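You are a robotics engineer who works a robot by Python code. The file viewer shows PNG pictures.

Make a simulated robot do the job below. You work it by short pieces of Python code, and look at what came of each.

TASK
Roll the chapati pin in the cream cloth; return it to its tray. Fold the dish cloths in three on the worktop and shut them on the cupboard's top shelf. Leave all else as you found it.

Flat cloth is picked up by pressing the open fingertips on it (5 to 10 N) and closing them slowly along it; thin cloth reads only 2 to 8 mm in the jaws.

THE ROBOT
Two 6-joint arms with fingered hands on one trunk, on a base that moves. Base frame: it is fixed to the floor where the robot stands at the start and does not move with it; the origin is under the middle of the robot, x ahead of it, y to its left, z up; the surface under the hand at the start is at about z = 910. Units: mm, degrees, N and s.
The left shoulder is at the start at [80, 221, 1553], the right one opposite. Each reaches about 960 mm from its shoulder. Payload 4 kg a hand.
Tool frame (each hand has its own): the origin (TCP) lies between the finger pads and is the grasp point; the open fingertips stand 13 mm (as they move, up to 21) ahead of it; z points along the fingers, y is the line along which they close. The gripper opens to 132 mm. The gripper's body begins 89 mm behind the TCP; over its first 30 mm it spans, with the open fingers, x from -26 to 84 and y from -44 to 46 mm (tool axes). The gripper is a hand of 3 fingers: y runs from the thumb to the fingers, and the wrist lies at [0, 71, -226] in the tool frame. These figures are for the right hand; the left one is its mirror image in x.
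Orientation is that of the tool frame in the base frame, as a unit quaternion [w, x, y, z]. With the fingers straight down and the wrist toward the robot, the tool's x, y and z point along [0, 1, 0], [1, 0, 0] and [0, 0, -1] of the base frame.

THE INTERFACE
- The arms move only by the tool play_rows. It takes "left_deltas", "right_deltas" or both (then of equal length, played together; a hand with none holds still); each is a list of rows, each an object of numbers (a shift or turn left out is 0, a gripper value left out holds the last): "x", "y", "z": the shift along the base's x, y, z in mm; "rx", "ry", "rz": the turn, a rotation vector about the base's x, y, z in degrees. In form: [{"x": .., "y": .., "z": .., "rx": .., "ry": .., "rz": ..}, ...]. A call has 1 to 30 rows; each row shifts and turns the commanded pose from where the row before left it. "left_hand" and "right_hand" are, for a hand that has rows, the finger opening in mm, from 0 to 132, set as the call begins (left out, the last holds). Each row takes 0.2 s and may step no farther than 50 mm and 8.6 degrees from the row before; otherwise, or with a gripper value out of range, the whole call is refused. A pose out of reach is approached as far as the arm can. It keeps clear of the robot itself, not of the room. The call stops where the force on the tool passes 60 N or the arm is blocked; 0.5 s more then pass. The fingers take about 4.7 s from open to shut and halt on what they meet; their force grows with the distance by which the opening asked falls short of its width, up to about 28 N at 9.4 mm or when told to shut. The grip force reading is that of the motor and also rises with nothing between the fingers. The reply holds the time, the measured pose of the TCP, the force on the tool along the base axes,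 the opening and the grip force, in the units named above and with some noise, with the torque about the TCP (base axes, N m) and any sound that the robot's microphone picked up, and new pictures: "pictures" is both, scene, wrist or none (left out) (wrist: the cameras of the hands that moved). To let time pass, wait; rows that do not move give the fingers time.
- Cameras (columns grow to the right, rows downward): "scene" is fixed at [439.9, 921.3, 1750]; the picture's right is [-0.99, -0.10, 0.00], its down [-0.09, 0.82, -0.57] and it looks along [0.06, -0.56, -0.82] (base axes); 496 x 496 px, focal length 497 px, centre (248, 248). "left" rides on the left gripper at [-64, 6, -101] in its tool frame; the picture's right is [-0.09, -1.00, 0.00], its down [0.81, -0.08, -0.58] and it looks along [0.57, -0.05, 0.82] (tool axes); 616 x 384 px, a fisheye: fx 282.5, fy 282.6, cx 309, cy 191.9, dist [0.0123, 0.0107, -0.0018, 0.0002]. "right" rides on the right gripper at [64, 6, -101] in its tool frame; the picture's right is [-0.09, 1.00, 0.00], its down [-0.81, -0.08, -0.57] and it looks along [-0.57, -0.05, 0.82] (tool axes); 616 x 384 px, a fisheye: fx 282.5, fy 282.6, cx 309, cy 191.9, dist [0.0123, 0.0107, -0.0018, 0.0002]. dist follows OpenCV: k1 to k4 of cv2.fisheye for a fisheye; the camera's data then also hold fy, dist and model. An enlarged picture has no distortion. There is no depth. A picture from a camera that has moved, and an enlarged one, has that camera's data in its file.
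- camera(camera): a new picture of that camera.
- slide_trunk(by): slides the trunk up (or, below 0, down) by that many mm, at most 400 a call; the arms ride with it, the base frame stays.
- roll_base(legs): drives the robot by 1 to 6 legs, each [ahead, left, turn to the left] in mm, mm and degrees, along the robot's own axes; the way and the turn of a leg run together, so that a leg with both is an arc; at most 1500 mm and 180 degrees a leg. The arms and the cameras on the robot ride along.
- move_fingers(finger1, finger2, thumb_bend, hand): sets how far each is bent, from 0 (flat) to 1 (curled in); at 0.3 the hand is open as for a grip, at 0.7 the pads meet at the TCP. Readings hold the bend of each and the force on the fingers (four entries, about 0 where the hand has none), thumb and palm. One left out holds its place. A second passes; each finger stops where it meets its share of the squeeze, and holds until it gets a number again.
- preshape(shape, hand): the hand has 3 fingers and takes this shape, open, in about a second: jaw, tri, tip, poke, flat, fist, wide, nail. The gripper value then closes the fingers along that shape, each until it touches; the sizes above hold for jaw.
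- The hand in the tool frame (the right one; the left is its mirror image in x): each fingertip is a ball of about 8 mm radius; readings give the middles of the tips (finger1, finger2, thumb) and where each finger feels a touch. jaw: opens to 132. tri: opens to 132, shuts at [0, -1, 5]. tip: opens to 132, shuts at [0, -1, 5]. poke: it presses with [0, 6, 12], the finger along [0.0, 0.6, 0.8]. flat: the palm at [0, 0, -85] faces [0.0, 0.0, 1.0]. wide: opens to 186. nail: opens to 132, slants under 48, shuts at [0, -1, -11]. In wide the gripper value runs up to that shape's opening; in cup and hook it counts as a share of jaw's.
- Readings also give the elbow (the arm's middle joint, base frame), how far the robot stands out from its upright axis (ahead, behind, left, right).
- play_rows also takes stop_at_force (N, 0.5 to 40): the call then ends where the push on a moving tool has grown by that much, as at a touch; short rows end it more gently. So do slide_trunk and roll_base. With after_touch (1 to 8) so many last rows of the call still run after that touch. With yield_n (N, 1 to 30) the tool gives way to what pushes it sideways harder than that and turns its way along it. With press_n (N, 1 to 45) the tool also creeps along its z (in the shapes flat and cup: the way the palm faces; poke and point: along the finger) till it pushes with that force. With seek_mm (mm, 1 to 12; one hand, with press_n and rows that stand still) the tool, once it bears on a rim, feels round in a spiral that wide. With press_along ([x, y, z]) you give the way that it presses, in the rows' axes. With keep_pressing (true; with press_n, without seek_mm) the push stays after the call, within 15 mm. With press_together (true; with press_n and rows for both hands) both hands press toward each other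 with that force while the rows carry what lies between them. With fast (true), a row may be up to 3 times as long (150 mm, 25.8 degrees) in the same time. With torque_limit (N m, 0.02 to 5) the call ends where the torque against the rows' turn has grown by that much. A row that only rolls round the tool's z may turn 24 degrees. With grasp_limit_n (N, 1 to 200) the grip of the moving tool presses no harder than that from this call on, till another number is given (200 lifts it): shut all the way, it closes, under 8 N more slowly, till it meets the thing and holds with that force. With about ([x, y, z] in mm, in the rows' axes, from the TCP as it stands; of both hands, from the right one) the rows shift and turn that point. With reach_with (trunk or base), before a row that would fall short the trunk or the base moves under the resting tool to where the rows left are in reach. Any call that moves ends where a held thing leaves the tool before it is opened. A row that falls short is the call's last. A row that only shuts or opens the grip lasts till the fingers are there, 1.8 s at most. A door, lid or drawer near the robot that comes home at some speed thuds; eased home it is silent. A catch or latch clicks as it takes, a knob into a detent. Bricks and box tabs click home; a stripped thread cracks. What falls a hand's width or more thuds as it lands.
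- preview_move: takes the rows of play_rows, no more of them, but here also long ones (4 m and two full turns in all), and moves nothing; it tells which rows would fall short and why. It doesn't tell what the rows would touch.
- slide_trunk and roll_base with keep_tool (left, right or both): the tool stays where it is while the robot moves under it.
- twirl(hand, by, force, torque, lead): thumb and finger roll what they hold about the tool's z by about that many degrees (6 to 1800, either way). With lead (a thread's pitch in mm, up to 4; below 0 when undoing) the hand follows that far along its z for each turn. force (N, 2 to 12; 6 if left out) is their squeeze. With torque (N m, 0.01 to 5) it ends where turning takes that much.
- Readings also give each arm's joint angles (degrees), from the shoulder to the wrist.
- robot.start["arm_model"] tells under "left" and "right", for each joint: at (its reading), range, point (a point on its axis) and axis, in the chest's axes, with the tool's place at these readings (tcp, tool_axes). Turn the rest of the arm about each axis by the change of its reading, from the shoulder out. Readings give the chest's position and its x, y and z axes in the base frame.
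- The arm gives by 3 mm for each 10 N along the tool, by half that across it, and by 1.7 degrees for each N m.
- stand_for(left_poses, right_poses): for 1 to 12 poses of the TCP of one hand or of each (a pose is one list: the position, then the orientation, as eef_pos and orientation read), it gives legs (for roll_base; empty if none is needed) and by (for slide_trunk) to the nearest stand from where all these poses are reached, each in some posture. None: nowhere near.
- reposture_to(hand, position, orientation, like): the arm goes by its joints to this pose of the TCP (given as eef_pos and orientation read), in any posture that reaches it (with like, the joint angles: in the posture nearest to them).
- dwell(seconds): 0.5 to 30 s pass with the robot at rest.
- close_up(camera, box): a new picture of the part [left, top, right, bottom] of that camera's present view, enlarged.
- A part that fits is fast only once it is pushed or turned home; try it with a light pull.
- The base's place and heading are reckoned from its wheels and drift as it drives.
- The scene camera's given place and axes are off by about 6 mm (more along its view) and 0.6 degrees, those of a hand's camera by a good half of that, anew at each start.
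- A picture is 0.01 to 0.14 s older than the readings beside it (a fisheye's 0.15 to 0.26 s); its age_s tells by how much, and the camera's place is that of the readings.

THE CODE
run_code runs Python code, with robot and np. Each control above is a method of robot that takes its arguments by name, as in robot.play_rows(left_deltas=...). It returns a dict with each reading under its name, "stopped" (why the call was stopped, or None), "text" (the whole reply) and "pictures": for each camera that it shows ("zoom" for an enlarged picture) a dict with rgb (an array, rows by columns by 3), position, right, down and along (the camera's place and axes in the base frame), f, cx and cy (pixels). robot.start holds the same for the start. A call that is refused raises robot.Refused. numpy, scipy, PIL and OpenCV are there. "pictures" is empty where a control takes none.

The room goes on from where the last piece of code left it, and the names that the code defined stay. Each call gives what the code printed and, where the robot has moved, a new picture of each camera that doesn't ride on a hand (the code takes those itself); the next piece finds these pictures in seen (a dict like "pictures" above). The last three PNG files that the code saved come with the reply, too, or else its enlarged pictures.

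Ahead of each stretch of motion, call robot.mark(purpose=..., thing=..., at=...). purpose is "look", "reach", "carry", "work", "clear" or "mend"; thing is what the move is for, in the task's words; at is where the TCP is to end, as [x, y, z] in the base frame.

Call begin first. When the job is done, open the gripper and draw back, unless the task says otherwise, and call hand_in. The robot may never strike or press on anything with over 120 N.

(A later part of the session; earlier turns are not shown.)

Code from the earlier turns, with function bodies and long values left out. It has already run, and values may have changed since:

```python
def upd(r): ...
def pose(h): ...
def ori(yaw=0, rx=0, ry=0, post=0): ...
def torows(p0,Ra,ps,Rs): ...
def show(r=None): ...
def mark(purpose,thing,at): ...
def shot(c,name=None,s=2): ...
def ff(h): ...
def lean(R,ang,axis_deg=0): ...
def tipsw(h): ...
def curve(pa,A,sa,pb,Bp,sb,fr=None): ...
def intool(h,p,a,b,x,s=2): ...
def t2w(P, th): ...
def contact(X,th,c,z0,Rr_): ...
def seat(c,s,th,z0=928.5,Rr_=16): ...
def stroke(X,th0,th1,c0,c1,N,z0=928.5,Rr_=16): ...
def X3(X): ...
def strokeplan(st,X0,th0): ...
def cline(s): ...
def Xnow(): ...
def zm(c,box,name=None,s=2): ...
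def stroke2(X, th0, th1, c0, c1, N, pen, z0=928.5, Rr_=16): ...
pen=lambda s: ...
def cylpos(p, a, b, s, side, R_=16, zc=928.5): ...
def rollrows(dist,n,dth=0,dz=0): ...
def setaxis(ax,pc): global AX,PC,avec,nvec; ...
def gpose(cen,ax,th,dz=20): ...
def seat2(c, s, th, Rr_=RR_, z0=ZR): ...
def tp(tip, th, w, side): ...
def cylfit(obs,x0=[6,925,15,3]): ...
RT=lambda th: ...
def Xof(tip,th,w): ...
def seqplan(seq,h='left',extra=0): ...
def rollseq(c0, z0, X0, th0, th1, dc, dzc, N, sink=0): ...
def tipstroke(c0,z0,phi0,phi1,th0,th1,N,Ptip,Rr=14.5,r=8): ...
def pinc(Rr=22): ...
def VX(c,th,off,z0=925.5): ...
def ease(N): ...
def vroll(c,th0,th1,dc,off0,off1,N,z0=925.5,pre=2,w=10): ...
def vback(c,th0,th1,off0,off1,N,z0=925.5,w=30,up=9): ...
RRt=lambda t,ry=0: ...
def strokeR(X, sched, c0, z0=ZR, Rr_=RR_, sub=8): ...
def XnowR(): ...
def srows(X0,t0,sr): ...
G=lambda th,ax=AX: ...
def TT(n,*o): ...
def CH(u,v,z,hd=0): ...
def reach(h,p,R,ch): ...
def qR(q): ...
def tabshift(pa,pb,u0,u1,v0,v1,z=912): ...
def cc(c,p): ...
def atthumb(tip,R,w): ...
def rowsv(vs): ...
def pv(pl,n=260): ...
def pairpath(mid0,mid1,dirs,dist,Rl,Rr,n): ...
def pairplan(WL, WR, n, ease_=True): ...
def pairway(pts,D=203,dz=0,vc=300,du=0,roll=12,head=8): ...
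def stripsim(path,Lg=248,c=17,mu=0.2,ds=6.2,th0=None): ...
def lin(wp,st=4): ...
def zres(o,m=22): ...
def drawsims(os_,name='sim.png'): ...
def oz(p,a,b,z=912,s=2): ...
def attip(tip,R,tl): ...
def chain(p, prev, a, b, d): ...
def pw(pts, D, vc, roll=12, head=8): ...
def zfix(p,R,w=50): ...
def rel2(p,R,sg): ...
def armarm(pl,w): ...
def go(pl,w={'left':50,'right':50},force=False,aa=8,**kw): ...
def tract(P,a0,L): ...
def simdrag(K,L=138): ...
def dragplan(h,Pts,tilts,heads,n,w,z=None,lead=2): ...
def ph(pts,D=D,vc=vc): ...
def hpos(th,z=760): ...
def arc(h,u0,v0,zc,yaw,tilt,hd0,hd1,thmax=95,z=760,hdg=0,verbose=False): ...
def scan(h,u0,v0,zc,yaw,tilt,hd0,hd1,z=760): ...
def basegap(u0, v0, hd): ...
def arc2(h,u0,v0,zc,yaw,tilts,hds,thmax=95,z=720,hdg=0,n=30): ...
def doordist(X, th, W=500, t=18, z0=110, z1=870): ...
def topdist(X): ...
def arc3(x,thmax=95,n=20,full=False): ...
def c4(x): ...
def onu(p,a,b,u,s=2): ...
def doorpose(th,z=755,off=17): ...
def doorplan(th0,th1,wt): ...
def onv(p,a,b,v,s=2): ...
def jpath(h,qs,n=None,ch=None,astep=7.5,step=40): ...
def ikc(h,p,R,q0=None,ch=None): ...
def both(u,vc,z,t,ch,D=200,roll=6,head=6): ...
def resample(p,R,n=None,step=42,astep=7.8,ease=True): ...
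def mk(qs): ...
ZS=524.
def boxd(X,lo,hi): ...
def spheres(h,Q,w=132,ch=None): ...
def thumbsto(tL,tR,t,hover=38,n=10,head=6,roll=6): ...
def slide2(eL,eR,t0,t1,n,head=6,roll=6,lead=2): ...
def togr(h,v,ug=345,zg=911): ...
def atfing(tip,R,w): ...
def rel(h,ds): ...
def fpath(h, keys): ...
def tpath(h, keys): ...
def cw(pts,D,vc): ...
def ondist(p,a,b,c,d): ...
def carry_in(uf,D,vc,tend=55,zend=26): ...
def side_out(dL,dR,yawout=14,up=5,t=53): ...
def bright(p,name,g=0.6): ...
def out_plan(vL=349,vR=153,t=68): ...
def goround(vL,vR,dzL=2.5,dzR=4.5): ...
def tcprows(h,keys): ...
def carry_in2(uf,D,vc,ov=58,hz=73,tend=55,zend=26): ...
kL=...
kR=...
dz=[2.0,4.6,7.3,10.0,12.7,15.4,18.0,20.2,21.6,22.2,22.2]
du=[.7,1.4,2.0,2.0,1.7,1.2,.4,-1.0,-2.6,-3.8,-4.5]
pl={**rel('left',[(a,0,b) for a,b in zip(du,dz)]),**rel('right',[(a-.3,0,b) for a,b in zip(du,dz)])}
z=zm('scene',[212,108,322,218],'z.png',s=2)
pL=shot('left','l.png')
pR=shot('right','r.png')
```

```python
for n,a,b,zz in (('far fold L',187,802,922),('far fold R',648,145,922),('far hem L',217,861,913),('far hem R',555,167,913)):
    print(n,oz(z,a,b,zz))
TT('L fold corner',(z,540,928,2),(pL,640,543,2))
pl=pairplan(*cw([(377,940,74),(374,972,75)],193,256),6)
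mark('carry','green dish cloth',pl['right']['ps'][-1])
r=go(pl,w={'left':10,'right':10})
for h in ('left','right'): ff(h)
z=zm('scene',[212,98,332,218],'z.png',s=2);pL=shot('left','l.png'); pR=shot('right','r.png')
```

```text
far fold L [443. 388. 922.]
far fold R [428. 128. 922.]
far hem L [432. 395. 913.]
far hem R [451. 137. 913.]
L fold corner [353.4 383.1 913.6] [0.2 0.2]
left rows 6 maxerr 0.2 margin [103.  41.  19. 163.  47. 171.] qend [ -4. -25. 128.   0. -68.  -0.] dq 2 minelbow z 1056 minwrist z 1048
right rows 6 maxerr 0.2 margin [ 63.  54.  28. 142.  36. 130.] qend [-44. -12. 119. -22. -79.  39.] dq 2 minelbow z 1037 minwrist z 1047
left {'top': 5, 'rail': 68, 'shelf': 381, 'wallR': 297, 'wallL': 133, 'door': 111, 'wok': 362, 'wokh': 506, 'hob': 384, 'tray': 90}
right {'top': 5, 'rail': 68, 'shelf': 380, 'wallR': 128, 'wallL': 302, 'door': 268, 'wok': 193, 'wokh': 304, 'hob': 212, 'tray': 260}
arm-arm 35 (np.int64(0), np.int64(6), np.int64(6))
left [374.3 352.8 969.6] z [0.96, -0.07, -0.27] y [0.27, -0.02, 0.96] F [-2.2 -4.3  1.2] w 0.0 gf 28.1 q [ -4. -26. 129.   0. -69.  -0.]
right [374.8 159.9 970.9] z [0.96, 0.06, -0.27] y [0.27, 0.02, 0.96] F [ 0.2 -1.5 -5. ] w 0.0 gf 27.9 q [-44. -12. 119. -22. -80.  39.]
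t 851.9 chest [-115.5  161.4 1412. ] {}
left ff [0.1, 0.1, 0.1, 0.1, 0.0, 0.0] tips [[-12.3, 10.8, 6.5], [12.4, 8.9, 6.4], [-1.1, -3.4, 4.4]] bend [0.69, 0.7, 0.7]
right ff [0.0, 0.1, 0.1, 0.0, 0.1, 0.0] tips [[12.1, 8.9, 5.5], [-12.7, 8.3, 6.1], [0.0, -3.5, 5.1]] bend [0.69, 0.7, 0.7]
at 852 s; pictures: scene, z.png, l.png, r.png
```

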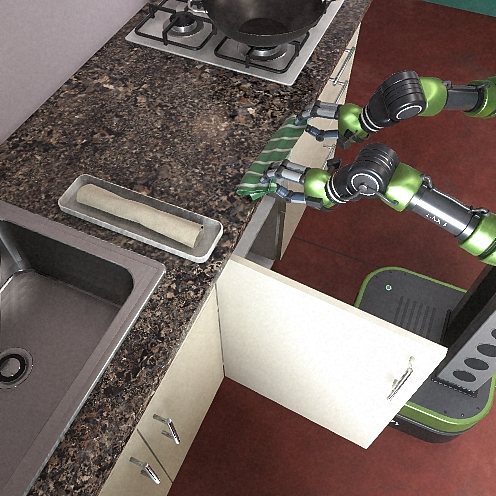

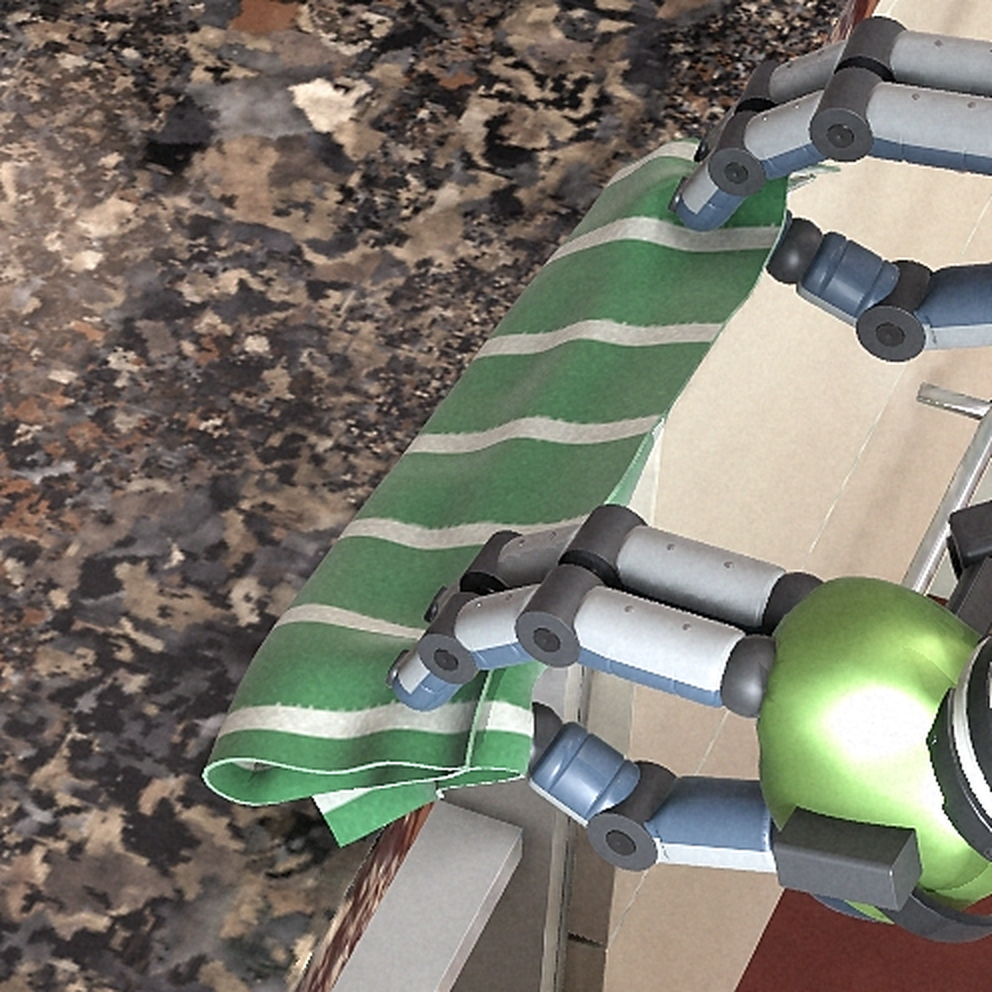

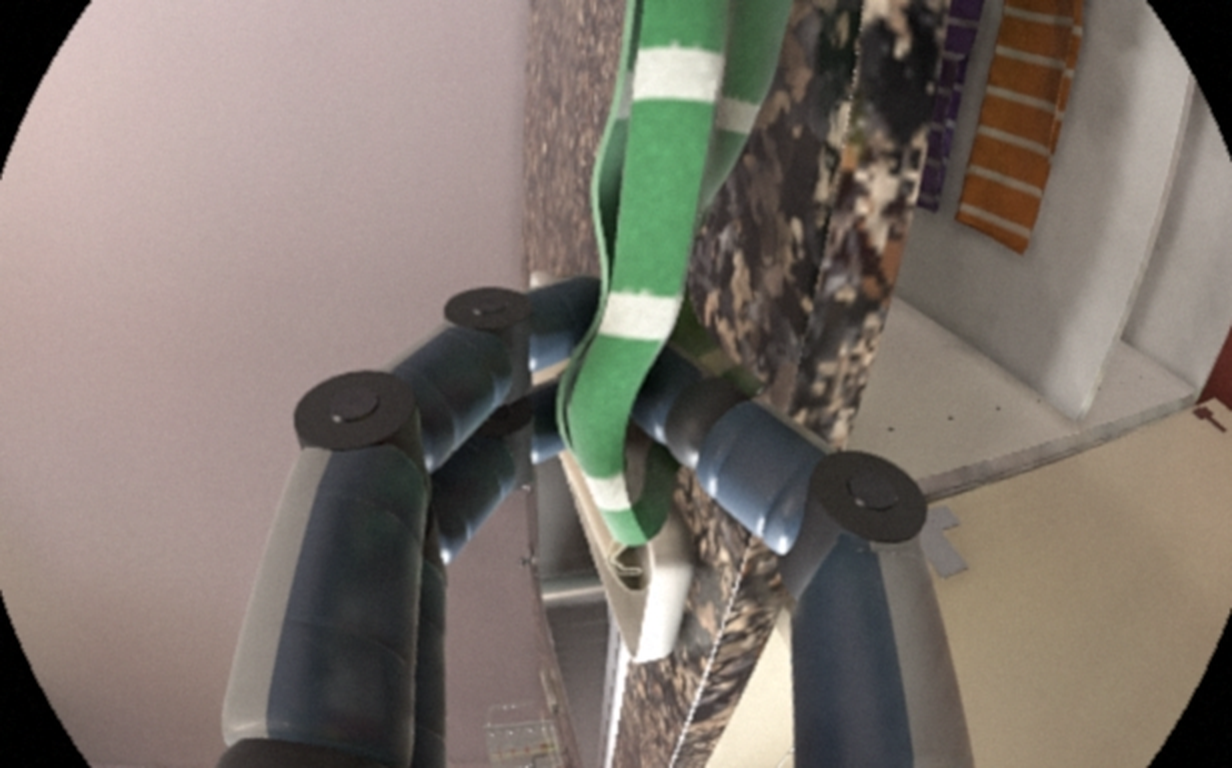

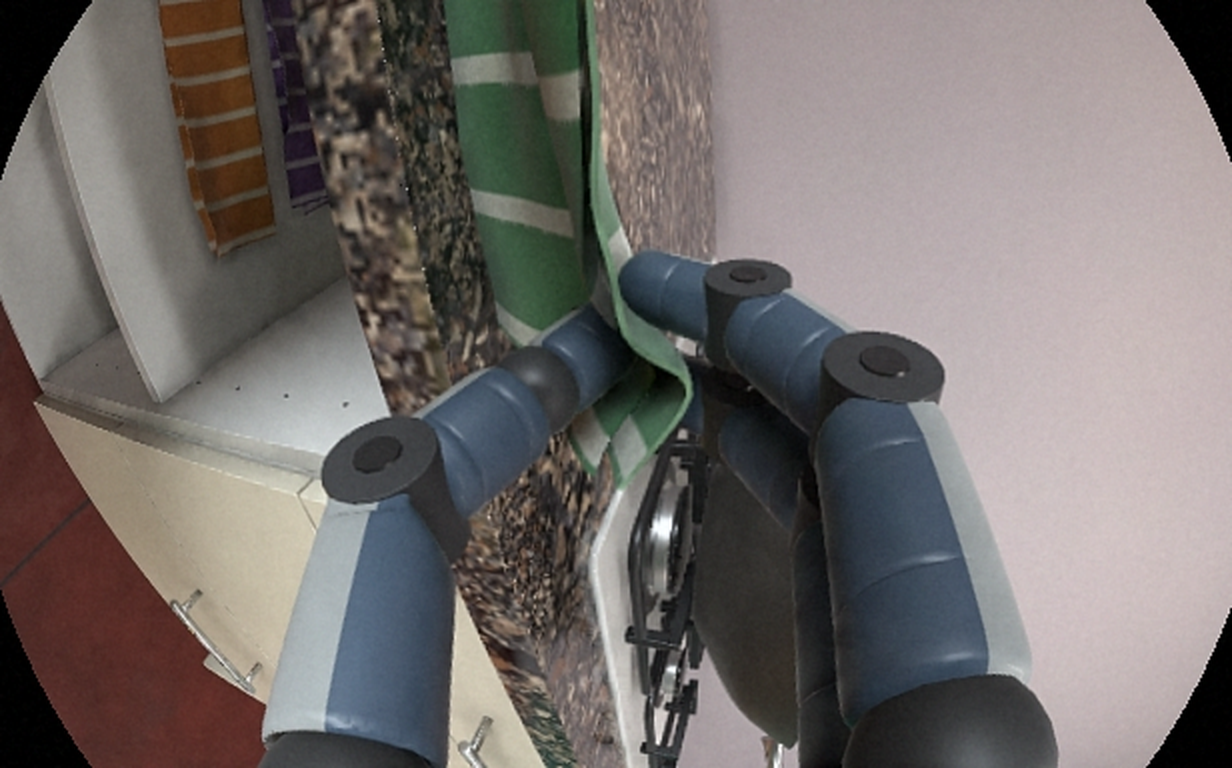

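```python
pl=pairplan(*cw([(352,992,75.5),(324,1000,76)],192.5,252),5)
mark('carry','green dish cloth',pl['right']['ps'][-1]-[0,0,400])
r=go(pl,w={'left':10,'right':10})
if r and not r['stopped']:
    z=zm('scene',[222,88,352,218],'z.png',s=2);pL=shot('left','l.png'); pR=shot('right','r.png')
    for h in ('left','right'): ff(h)
```

```text
left rows 5 maxerr 0.1 margin [100.  32.  10. 163.  45. 170.] qend [ -7. -34. 137.  -1. -68.   2.] dq 3 minelbow z 1058 minwrist z 1104
right rows 5 maxerr 0.1 margin [ 56.  49.  20. 138.  31. 128.] qend [-51. -17. 127. -26. -84.  44.] dq 3 minelbow z 1038 minwrist z 1105
left {'top': 46, 'rail': 105, 'shelf': 436, 'wallR': 316, 'wallL': 166, 'door': 148, 'wok': 363, 'wokh': 506, 'hob': 389, 'tray': 109}
right {'top': 46, 'rail': 106, 'shelf': 437, 'wallR': 157, 'wallL': 326, 'door': 293, 'wok': 195, 'wokh': 300, 'hob': 216, 'tray': 275}
arm-arm 34 (np.int64(2), np.int64(6), np.int64(6))
left [ 324.2  347.9 1000.6] z [0.97, -0.07, -0.24] y [0.24, -0.02, 0.97] F [-2.  -4.3  1.5] w 0.0 gf 28.1 q [ -8. -34. 138.  -2. -68.   3.]
right [ 324.2  155.4 1000.7] z [0.97, 0.07, -0.24] y [0.24, 0.02, 0.97] F [-0.1 -1.8 -5.1] w 0.0 gf 27.5 q [-52. -18. 128. -26. -84.  44.]
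t 853.5 chest [-116.1  161.3 1412. ] {}
left ff [0.0, 0.0, 0.0, 0.1, 0.0, 0.1] tips [[-12.3, 10.8, 6.5], [12.4, 8.9, 6.4], [-1.1, -3.4, 4.4]] bend [0.69, 0.7, 0.7]
right ff [0.0, 0.0, 0.0, 0.0, 0.0, 0.0] tips [[12.1, 8.9, 5.5], [-12.7, 8.3, 6.1], [0.0, -3.5, 5.1]] bend [0.69, 0.7, 0.7]
at 854 s; pictures: scene, z.png, l.png, r.png
```

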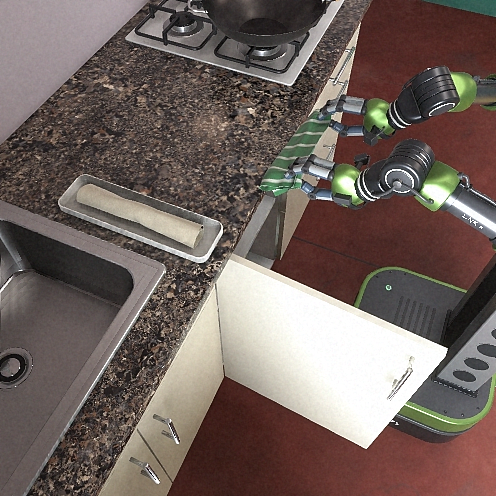

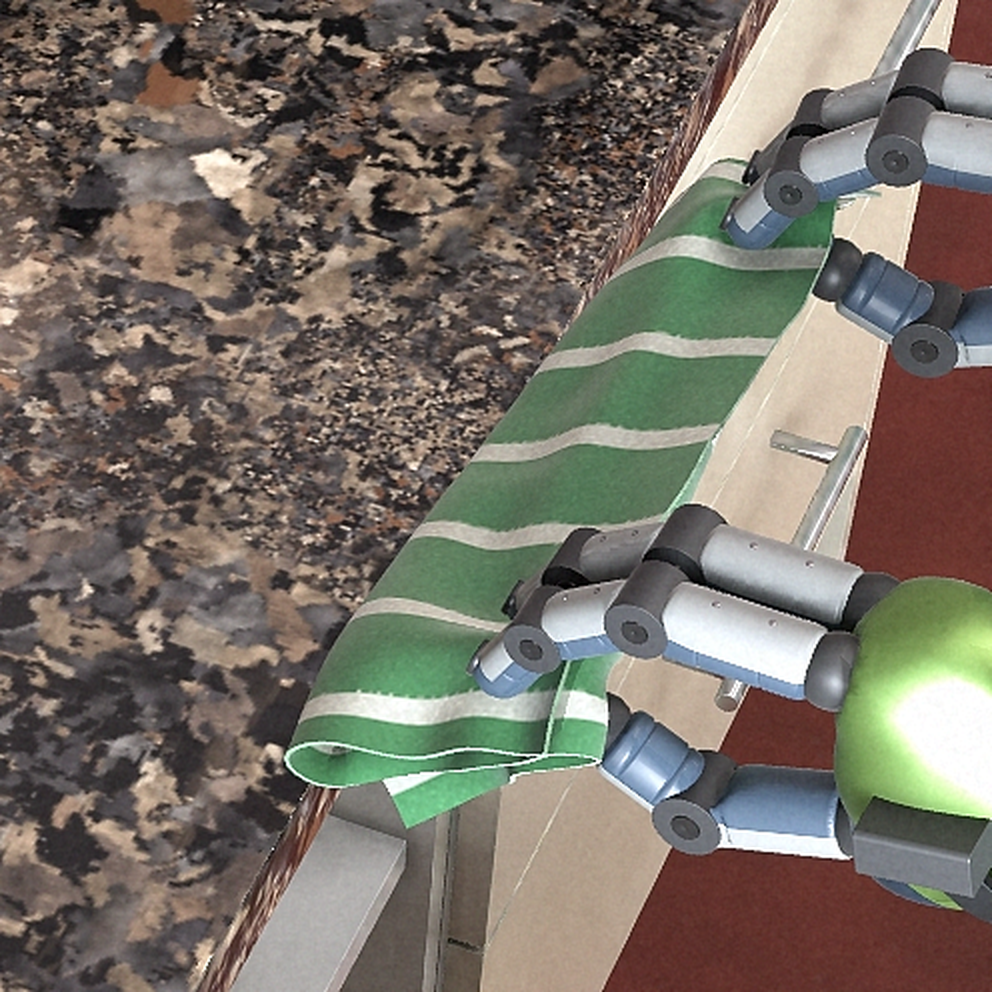

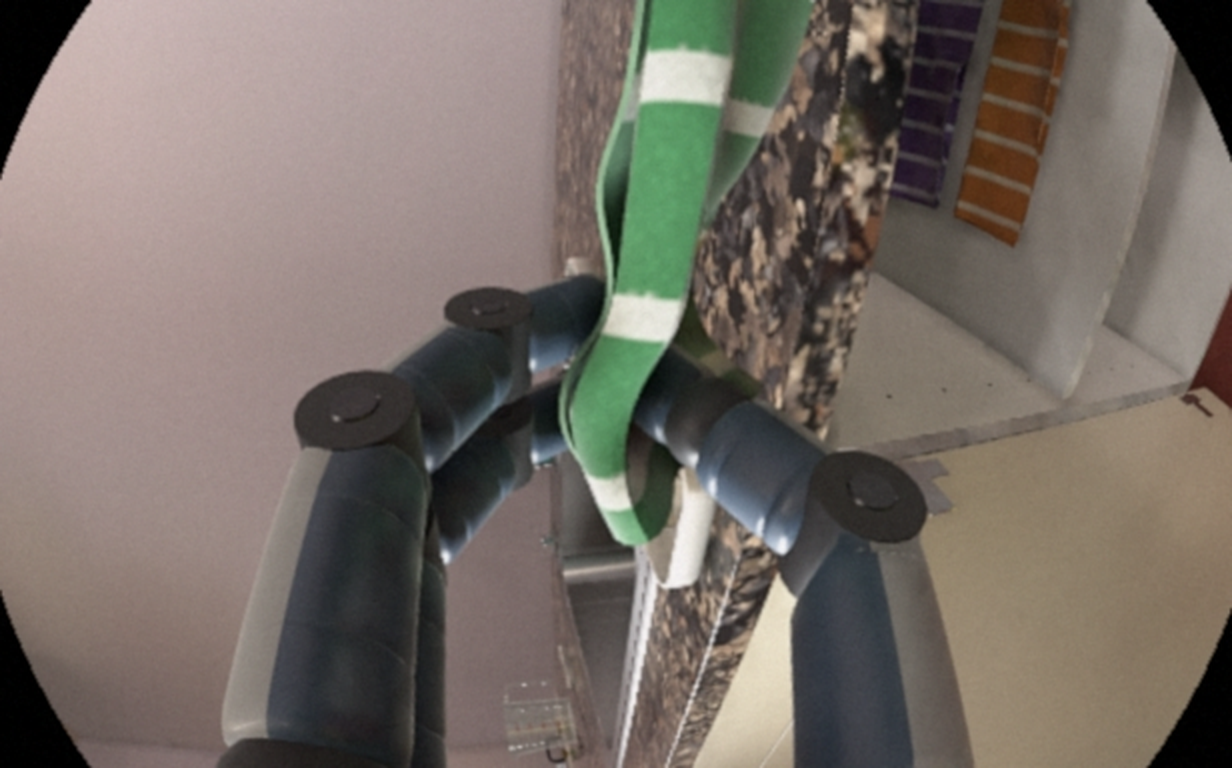

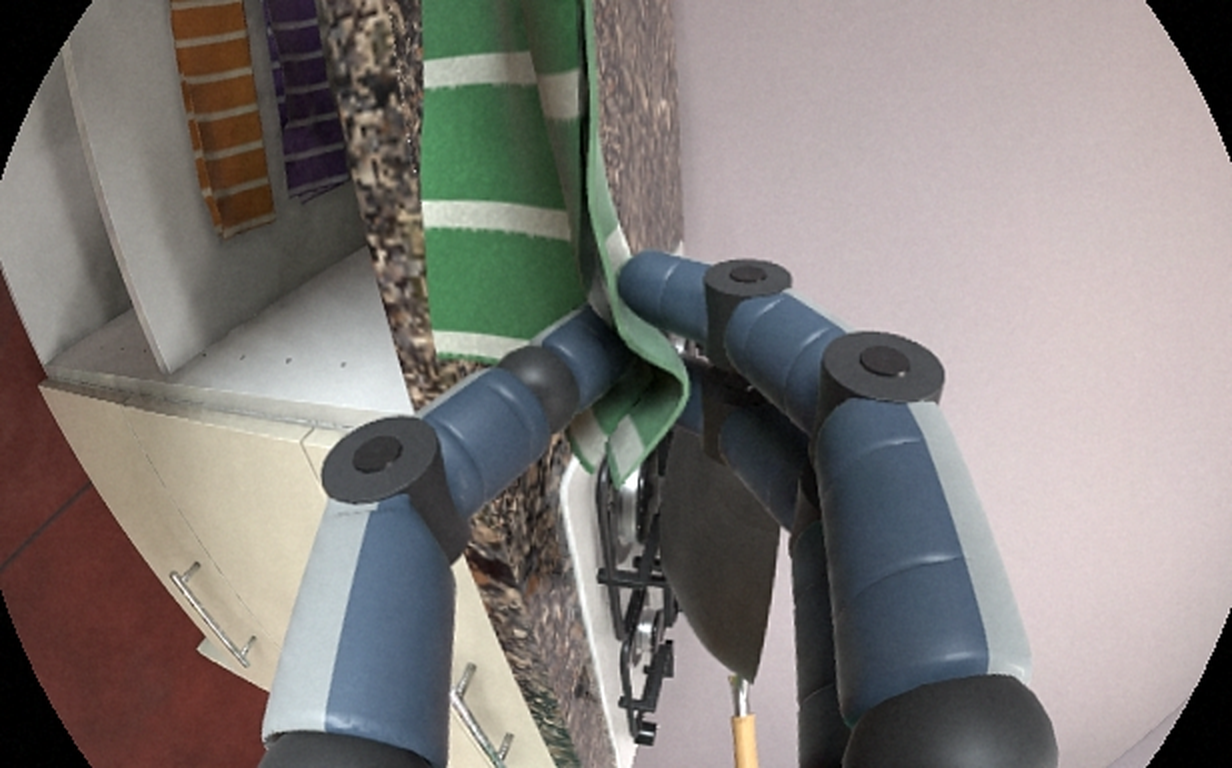

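```python
for v in (376,380,384): print('far fold L',np.round(onv(z,288,760,v)))
TT('hem corner L',(z,408,827,2),(pL,762,396,2))
for v in (126,130,134): print('hem R',np.round(onv(pR,440,360,v)))
for v in (176,180): print('hem R s2',np.round(onv(pR,424,214,v)))
```

```text
far fold L [386. 376. 966.]
far fold L [385. 380. 971.]
far fold L [383. 384. 975.]
hem corner L [350.6 372.2 948.1] [2.2 2.2]
hem R [362. 126. 926.]
hem R [356. 130. 931.]
hem R [349. 134. 936.]
hem R s2 [365. 176. 930.]
hem R s2 [348. 180. 942.]
at 854 s; pictures: none, as the robot has not moved
```

```python
r=upd(robot.slide_trunk(by=-400));show(r)
for h in ('left','right'): ff(h)
z=zm('scene',[240,180,350,290],'z.png',s=2);pL=shot('left'); pR=shot('right');bright(pL,'l.png');bright(pR,'r.png')
```

```text
left [323.1 348.1 600.8] z [0.97, -0.07, -0.24] y [0.24, -0.02, 0.97] F [-2.4 -4.   1.9] w 0.0 gf 27.9 q [ -8. -34. 138.  -2. -68.   3.]
right [323.6 156.  600.9] z [0.97, 0.07, -0.24] y [0.24, 0.02, 0.97] F [-0.2 -1.9 -4.4] w 0.0 gf 28.4 q [-52. -18. 128. -26. -84.  45.]
t 859.3 chest [-116.3  161.2 1012.5] {}
left ff [0.0, 0.0, 0.0, 0.1, 0.0, 0.1] tips [[-12.3, 10.8, 6.5], [12.4, 8.9, 6.4], [-1.1, -3.4, 4.4]] bend [0.69, 0.7, 0.7]
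right ff [0.1, 0.0, 0.1, 0.1, 0.0, 0.0] tips [[12.1, 8.9, 5.5], [-12.7, 8.3, 6.1], [0.0, -3.5, 5.1]] bend [0.69, 0.7, 0.7]
at 859 s; pictures: scene, z.png, l.png, r.png
```

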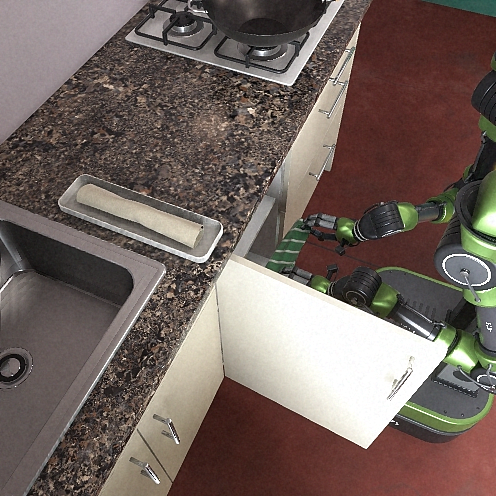

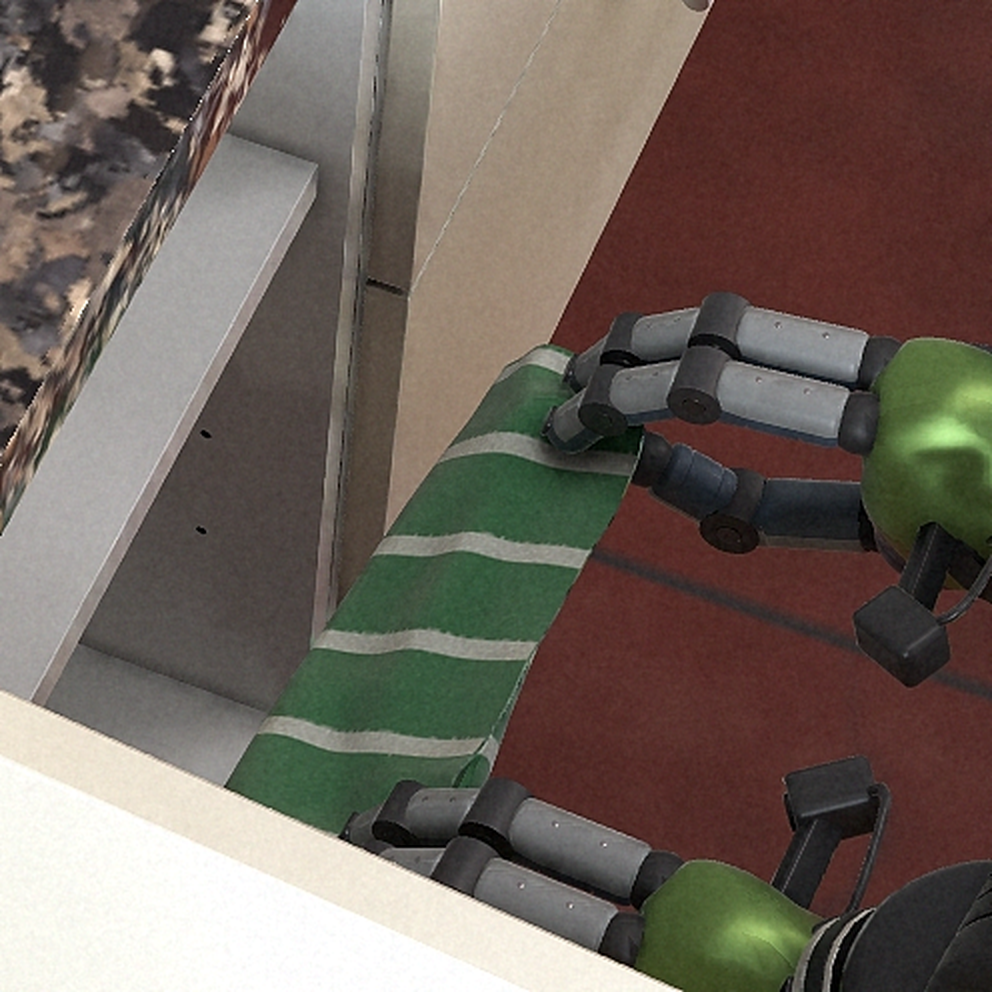

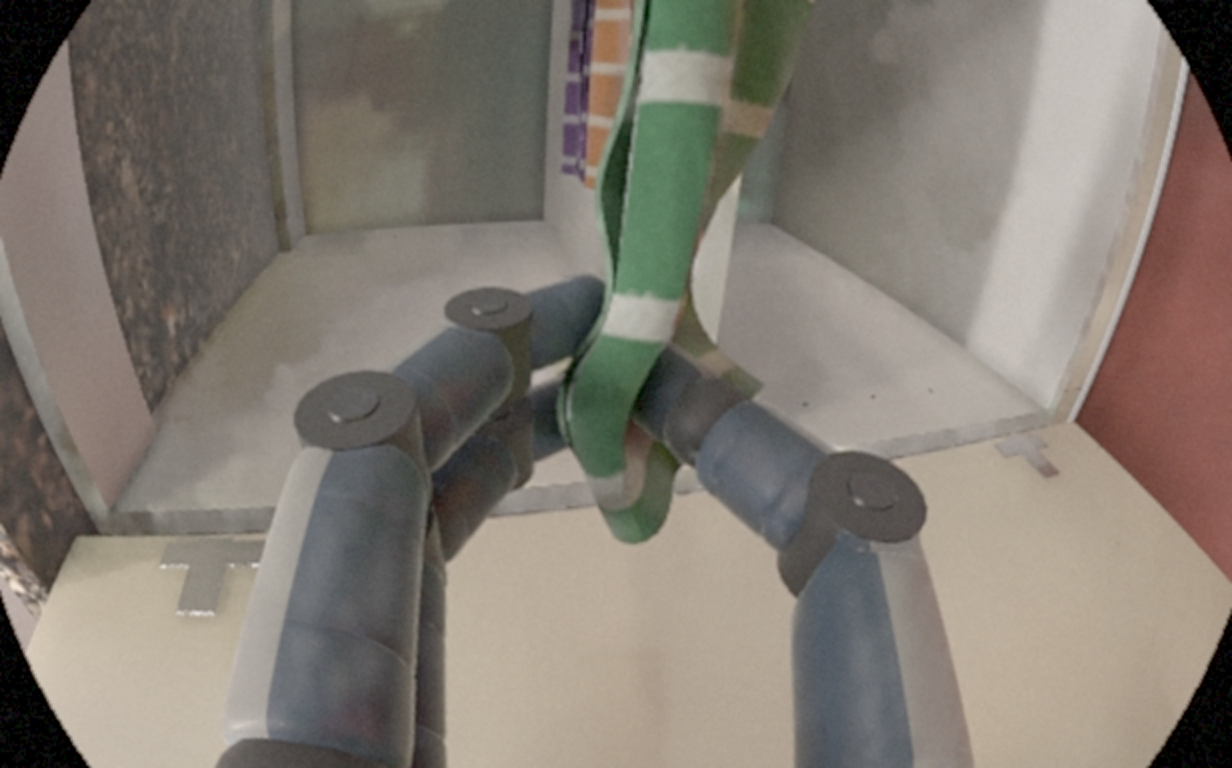

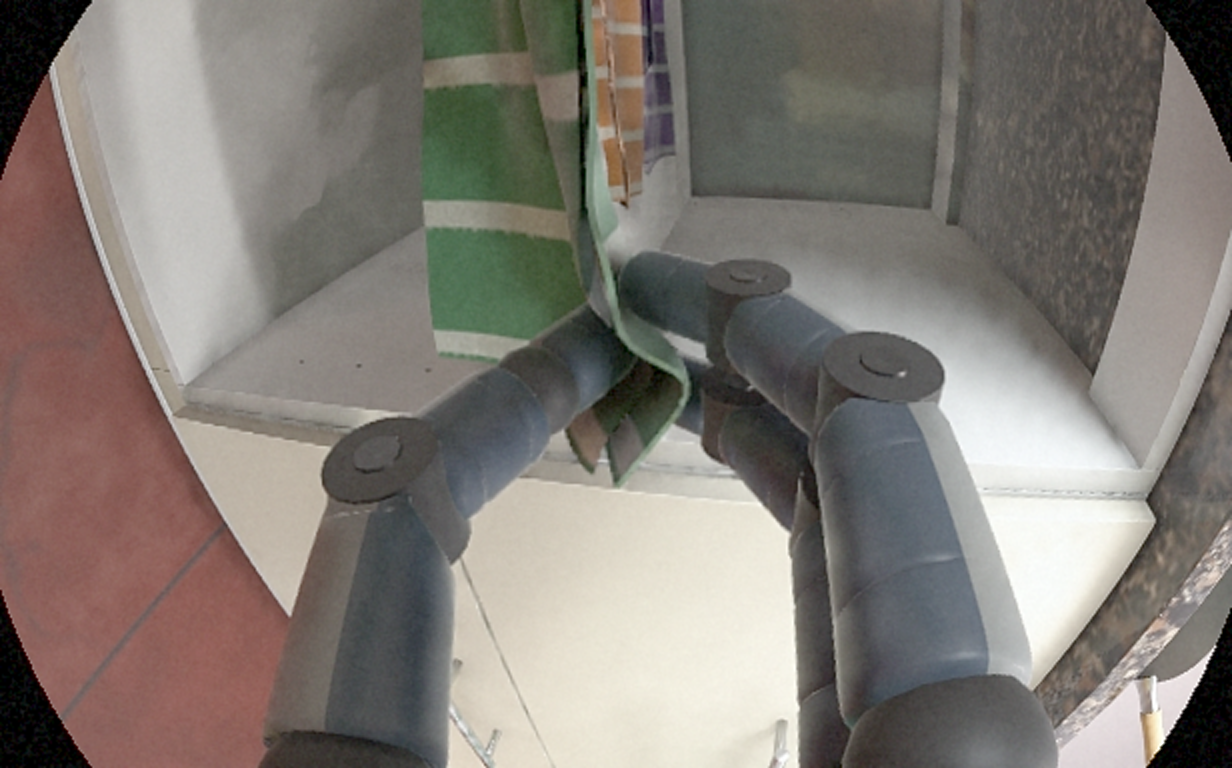

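```python
uf=505;D=192.2;vc=258
u0_=pose('left')[0][0];z0=pose('left')[0][2];ue=uf+40;n=8
w_=np.array([.35,.75]+[1]*(n-4)+[.7,.3]);f=np.cumsum(w_)/w_.sum()
keys=[(u0_+(ue-u0_)*x,z0+(ZS+90-z0)*min(1,x*(ue-u0_)/70)-11*max(0,x-.75)/.25,76+2*x,x) for x in f]
keys+=[(uf+40,ZS+70,78,1),(uf+35,ZS+63,78,1),(uf+27,ZS+57,77,1),(uf+17,ZS+51,75,1),(uf+8,ZS+44,71,1),(uf+3,ZS+37,66,1),(uf+1,ZS+30,60,1),(uf,ZS+26,55,1)]
pl={}
for h,sg in(('left',1),('right',-1)):
    p0,R0_=pose(h);ps_=np.array([(u,p0[1]+(vc+sg*D/2-p0[1])*x,zz) for u,zz,t,x in keys]);Rs=np.array([ori(0,0,-t,-sg*4) for u,zz,t,x in keys])
    pl[h]=dict(ps=ps_,Rs=Rs,rows=torows(p0,R0_,ps_,Rs))
print(np.round(pl['left']['ps']).tolist())
mark('carry','green dish cloth',pl['right']['ps'][-1])
r=go(pl,w={'left':10,'right':10})
for h in ('left','right'): print(np.round(tipsw(h),1))
z=zm('scene',[200,180,310,290],'z.png',s=2);pL=shot('left'); pR=shot('right');bright(pL,'l.png');bright(pR,'r.png')
```

```text
[[336.0, 348.0, 603.0], [363.0, 349.0, 608.0], [400.0, 350.0, 614.0], [436.0, 351.0, 614.0], [472.0, 352.0, 614.0], [509.0, 353.0, 610.0], [534.0, 354.0, 605.0], [545.0, 354.0, 603.0], [545.0, 354.0, 594.0], [540.0, 354.0, 587.0], [532.0, 354.0, 581.0], [522.0, 354.0, 575.0], [513.0, 354.0, 568.0], [508.0, 354.0, 561.0], [506.0, 354.0, 554.0], [505.0, 354.0, 550.0]]
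left rows 16 maxerr 0.2 margin [101.  34.  10. 162.  18. 170.] qend [ -3.   5. 107.   1. -97.  -2.] dq 7 minelbow z 636 minwrist z 701
right rows 16 maxerr 0.2 margin [ 58.  50.  21. 139.  19. 130.] qend [-28.  13.  97.  -6. -96.  23.] dq 6 minelbow z 636 minwrist z 701
left {'top': 65, 'rail': 77, 'shelf': 4, 'wallR': 242, 'wallL': 73, 'door': 54, 'wok': 400, 'wokh': 578, 'hob': 388, 'tray': 125}
right {'top': 65, 'rail': 77, 'shelf': 4, 'wallR': 67, 'wallL': 247, 'door': 248, 'wok': 258, 'wokh': 364, 'hob': 216, 'tray': 282}
arm-arm 32 (np.int64(15), np.int64(6), np.int64(6))
left [505.2 354.2 549.6] z [0.82, -0.06, -0.57] y [0.57, -0.04, 0.82] F [-2.3 -3.7  2.8] w 0.0 gf 27.8 q [ -3.   4. 108.   0. -97.  -1.]
right [504.5 161.6 549.1] z [0.82, 0.06, -0.57] y [0.57, 0.04, 0.82] F [-0.2 -0.7 -3.6] w 0.0 gf 28.0 q [-28.  12.  99.  -6. -96.  22.]
t 863.1 chest [-114.5  161.4 1012.4] {}
[[514.2 341.5 553.3]
 [515.2 365.5 553.2]
 [506.7 353.  544.3]]
[[513.3 174.4 553.3]
 [515.2 149.6 552.4]
 [506.7 161.8 543.3]]
at 863 s; pictures: scene, z.png, l.png, r.png
```

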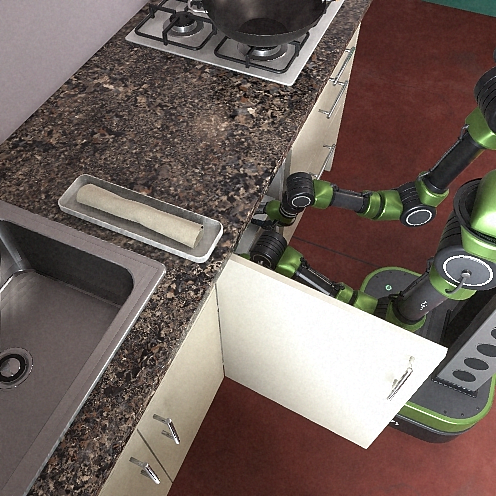

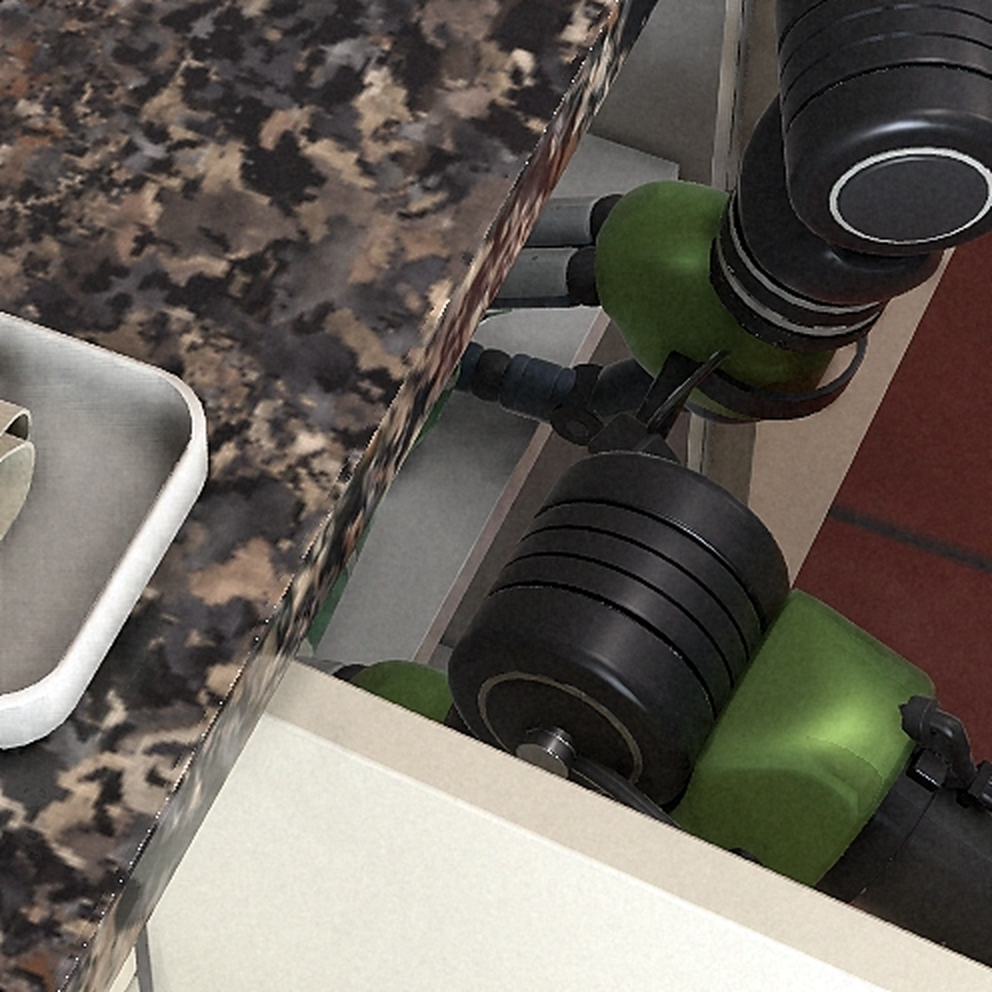

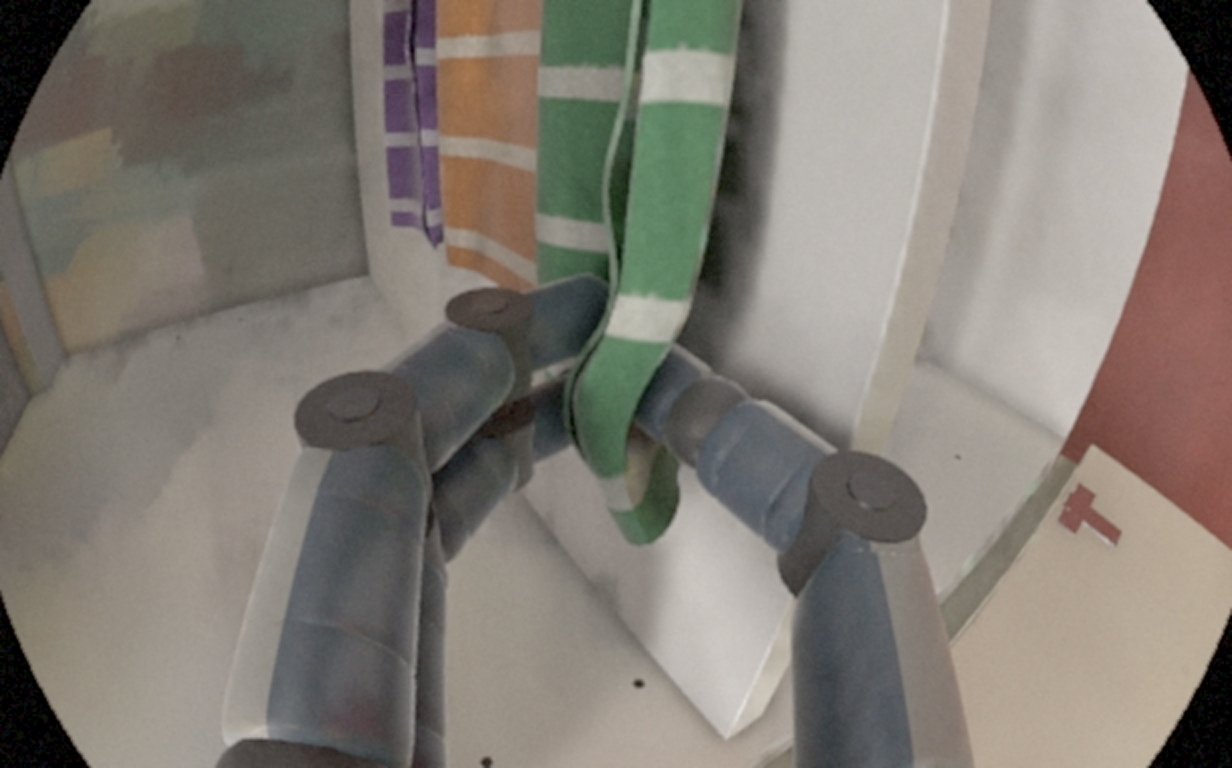

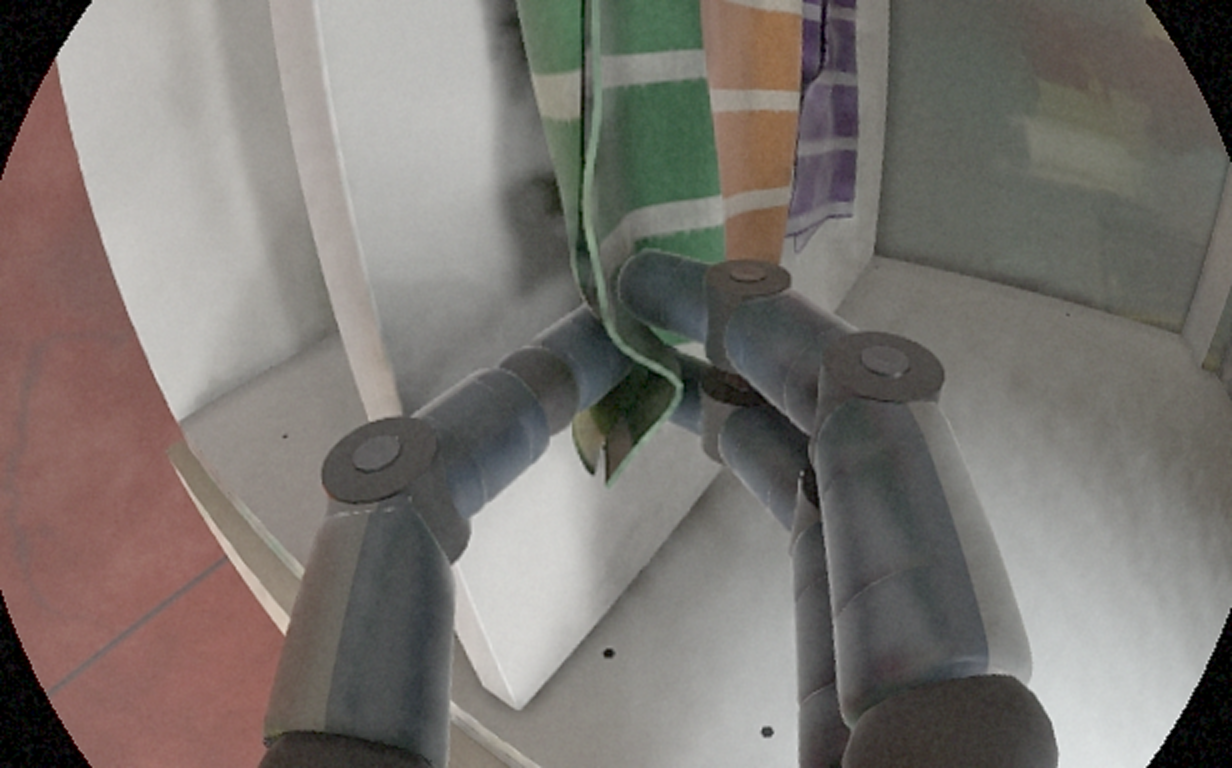

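```python
pl=side_out(52,52,up=4)
mark('clear','green dish cloth',pl['right']['ps'][-1])
r=go(pl,w={'left':18,'right':18},lh=18,rh=18)
for h in ('left','right'): print(np.round(tipsw(h),1))
pL=shot('left'); pR=shot('right');bright(pL,'l.png');bright(pR,'r.png')
```

```text
left rows 8 maxerr 0.2 margin [104.  72.  40. 162.  14. 163.] qend [  -0.    6.  107.   -2. -101.    9.] dq 3 minelbow z 644 minwrist z 741
right rows 8 maxerr 0.2 margin [ 79.  78.  48. 156.  14. 139.] qend [ -25.   12.   99.   -8. -101.   33.] dq 3 minelbow z 654 minwrist z 740
left {'top': 55, 'rail': 64, 'shelf': 2, 'wallR': 242, 'wallL': 53, 'door': 38, 'wok': 391, 'wokh': 572, 'hob': 381, 'tray': 107}
right {'top': 55, 'rail': 65, 'shelf': 1, 'wallR': 48, 'wallL': 247, 'door': 248, 'wok': 240, 'wokh': 362, 'hob': 196, 'tray': 276}
arm-arm 32 (np.int64(2), np.int64(6), np.int64(6))
left [504.5 406.2 553.6] z [0.79, 0.13, -0.6] y [0.59, 0.11, 0.8] F [-2.2 -2.3  3. ] w 18.4 gf 0.1 q [  -0.    6.  108.   -2. -101.    9.]
right [504.1 109.  553.2] z [0.79, -0.14, -0.6] y [0.59, -0.11, 0.8] F [ 0.5 -1.4 -4. ] w 17.5 gf 0.1 q [ -25.   12.  100.   -8. -101.   33.]
t 865.5 chest [-114.5  161.4 1012.5] {}
[[521.3 397.  562.6]
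 [517.1 421.3 564.8]
 [496.8 405.  537.5]]
[[521.  118.5 563.3]
 [515.5  94.5 564. ]
 [496.4 110.1 536. ]]
at 865 s; pictures: scene, l.png, r.png
```

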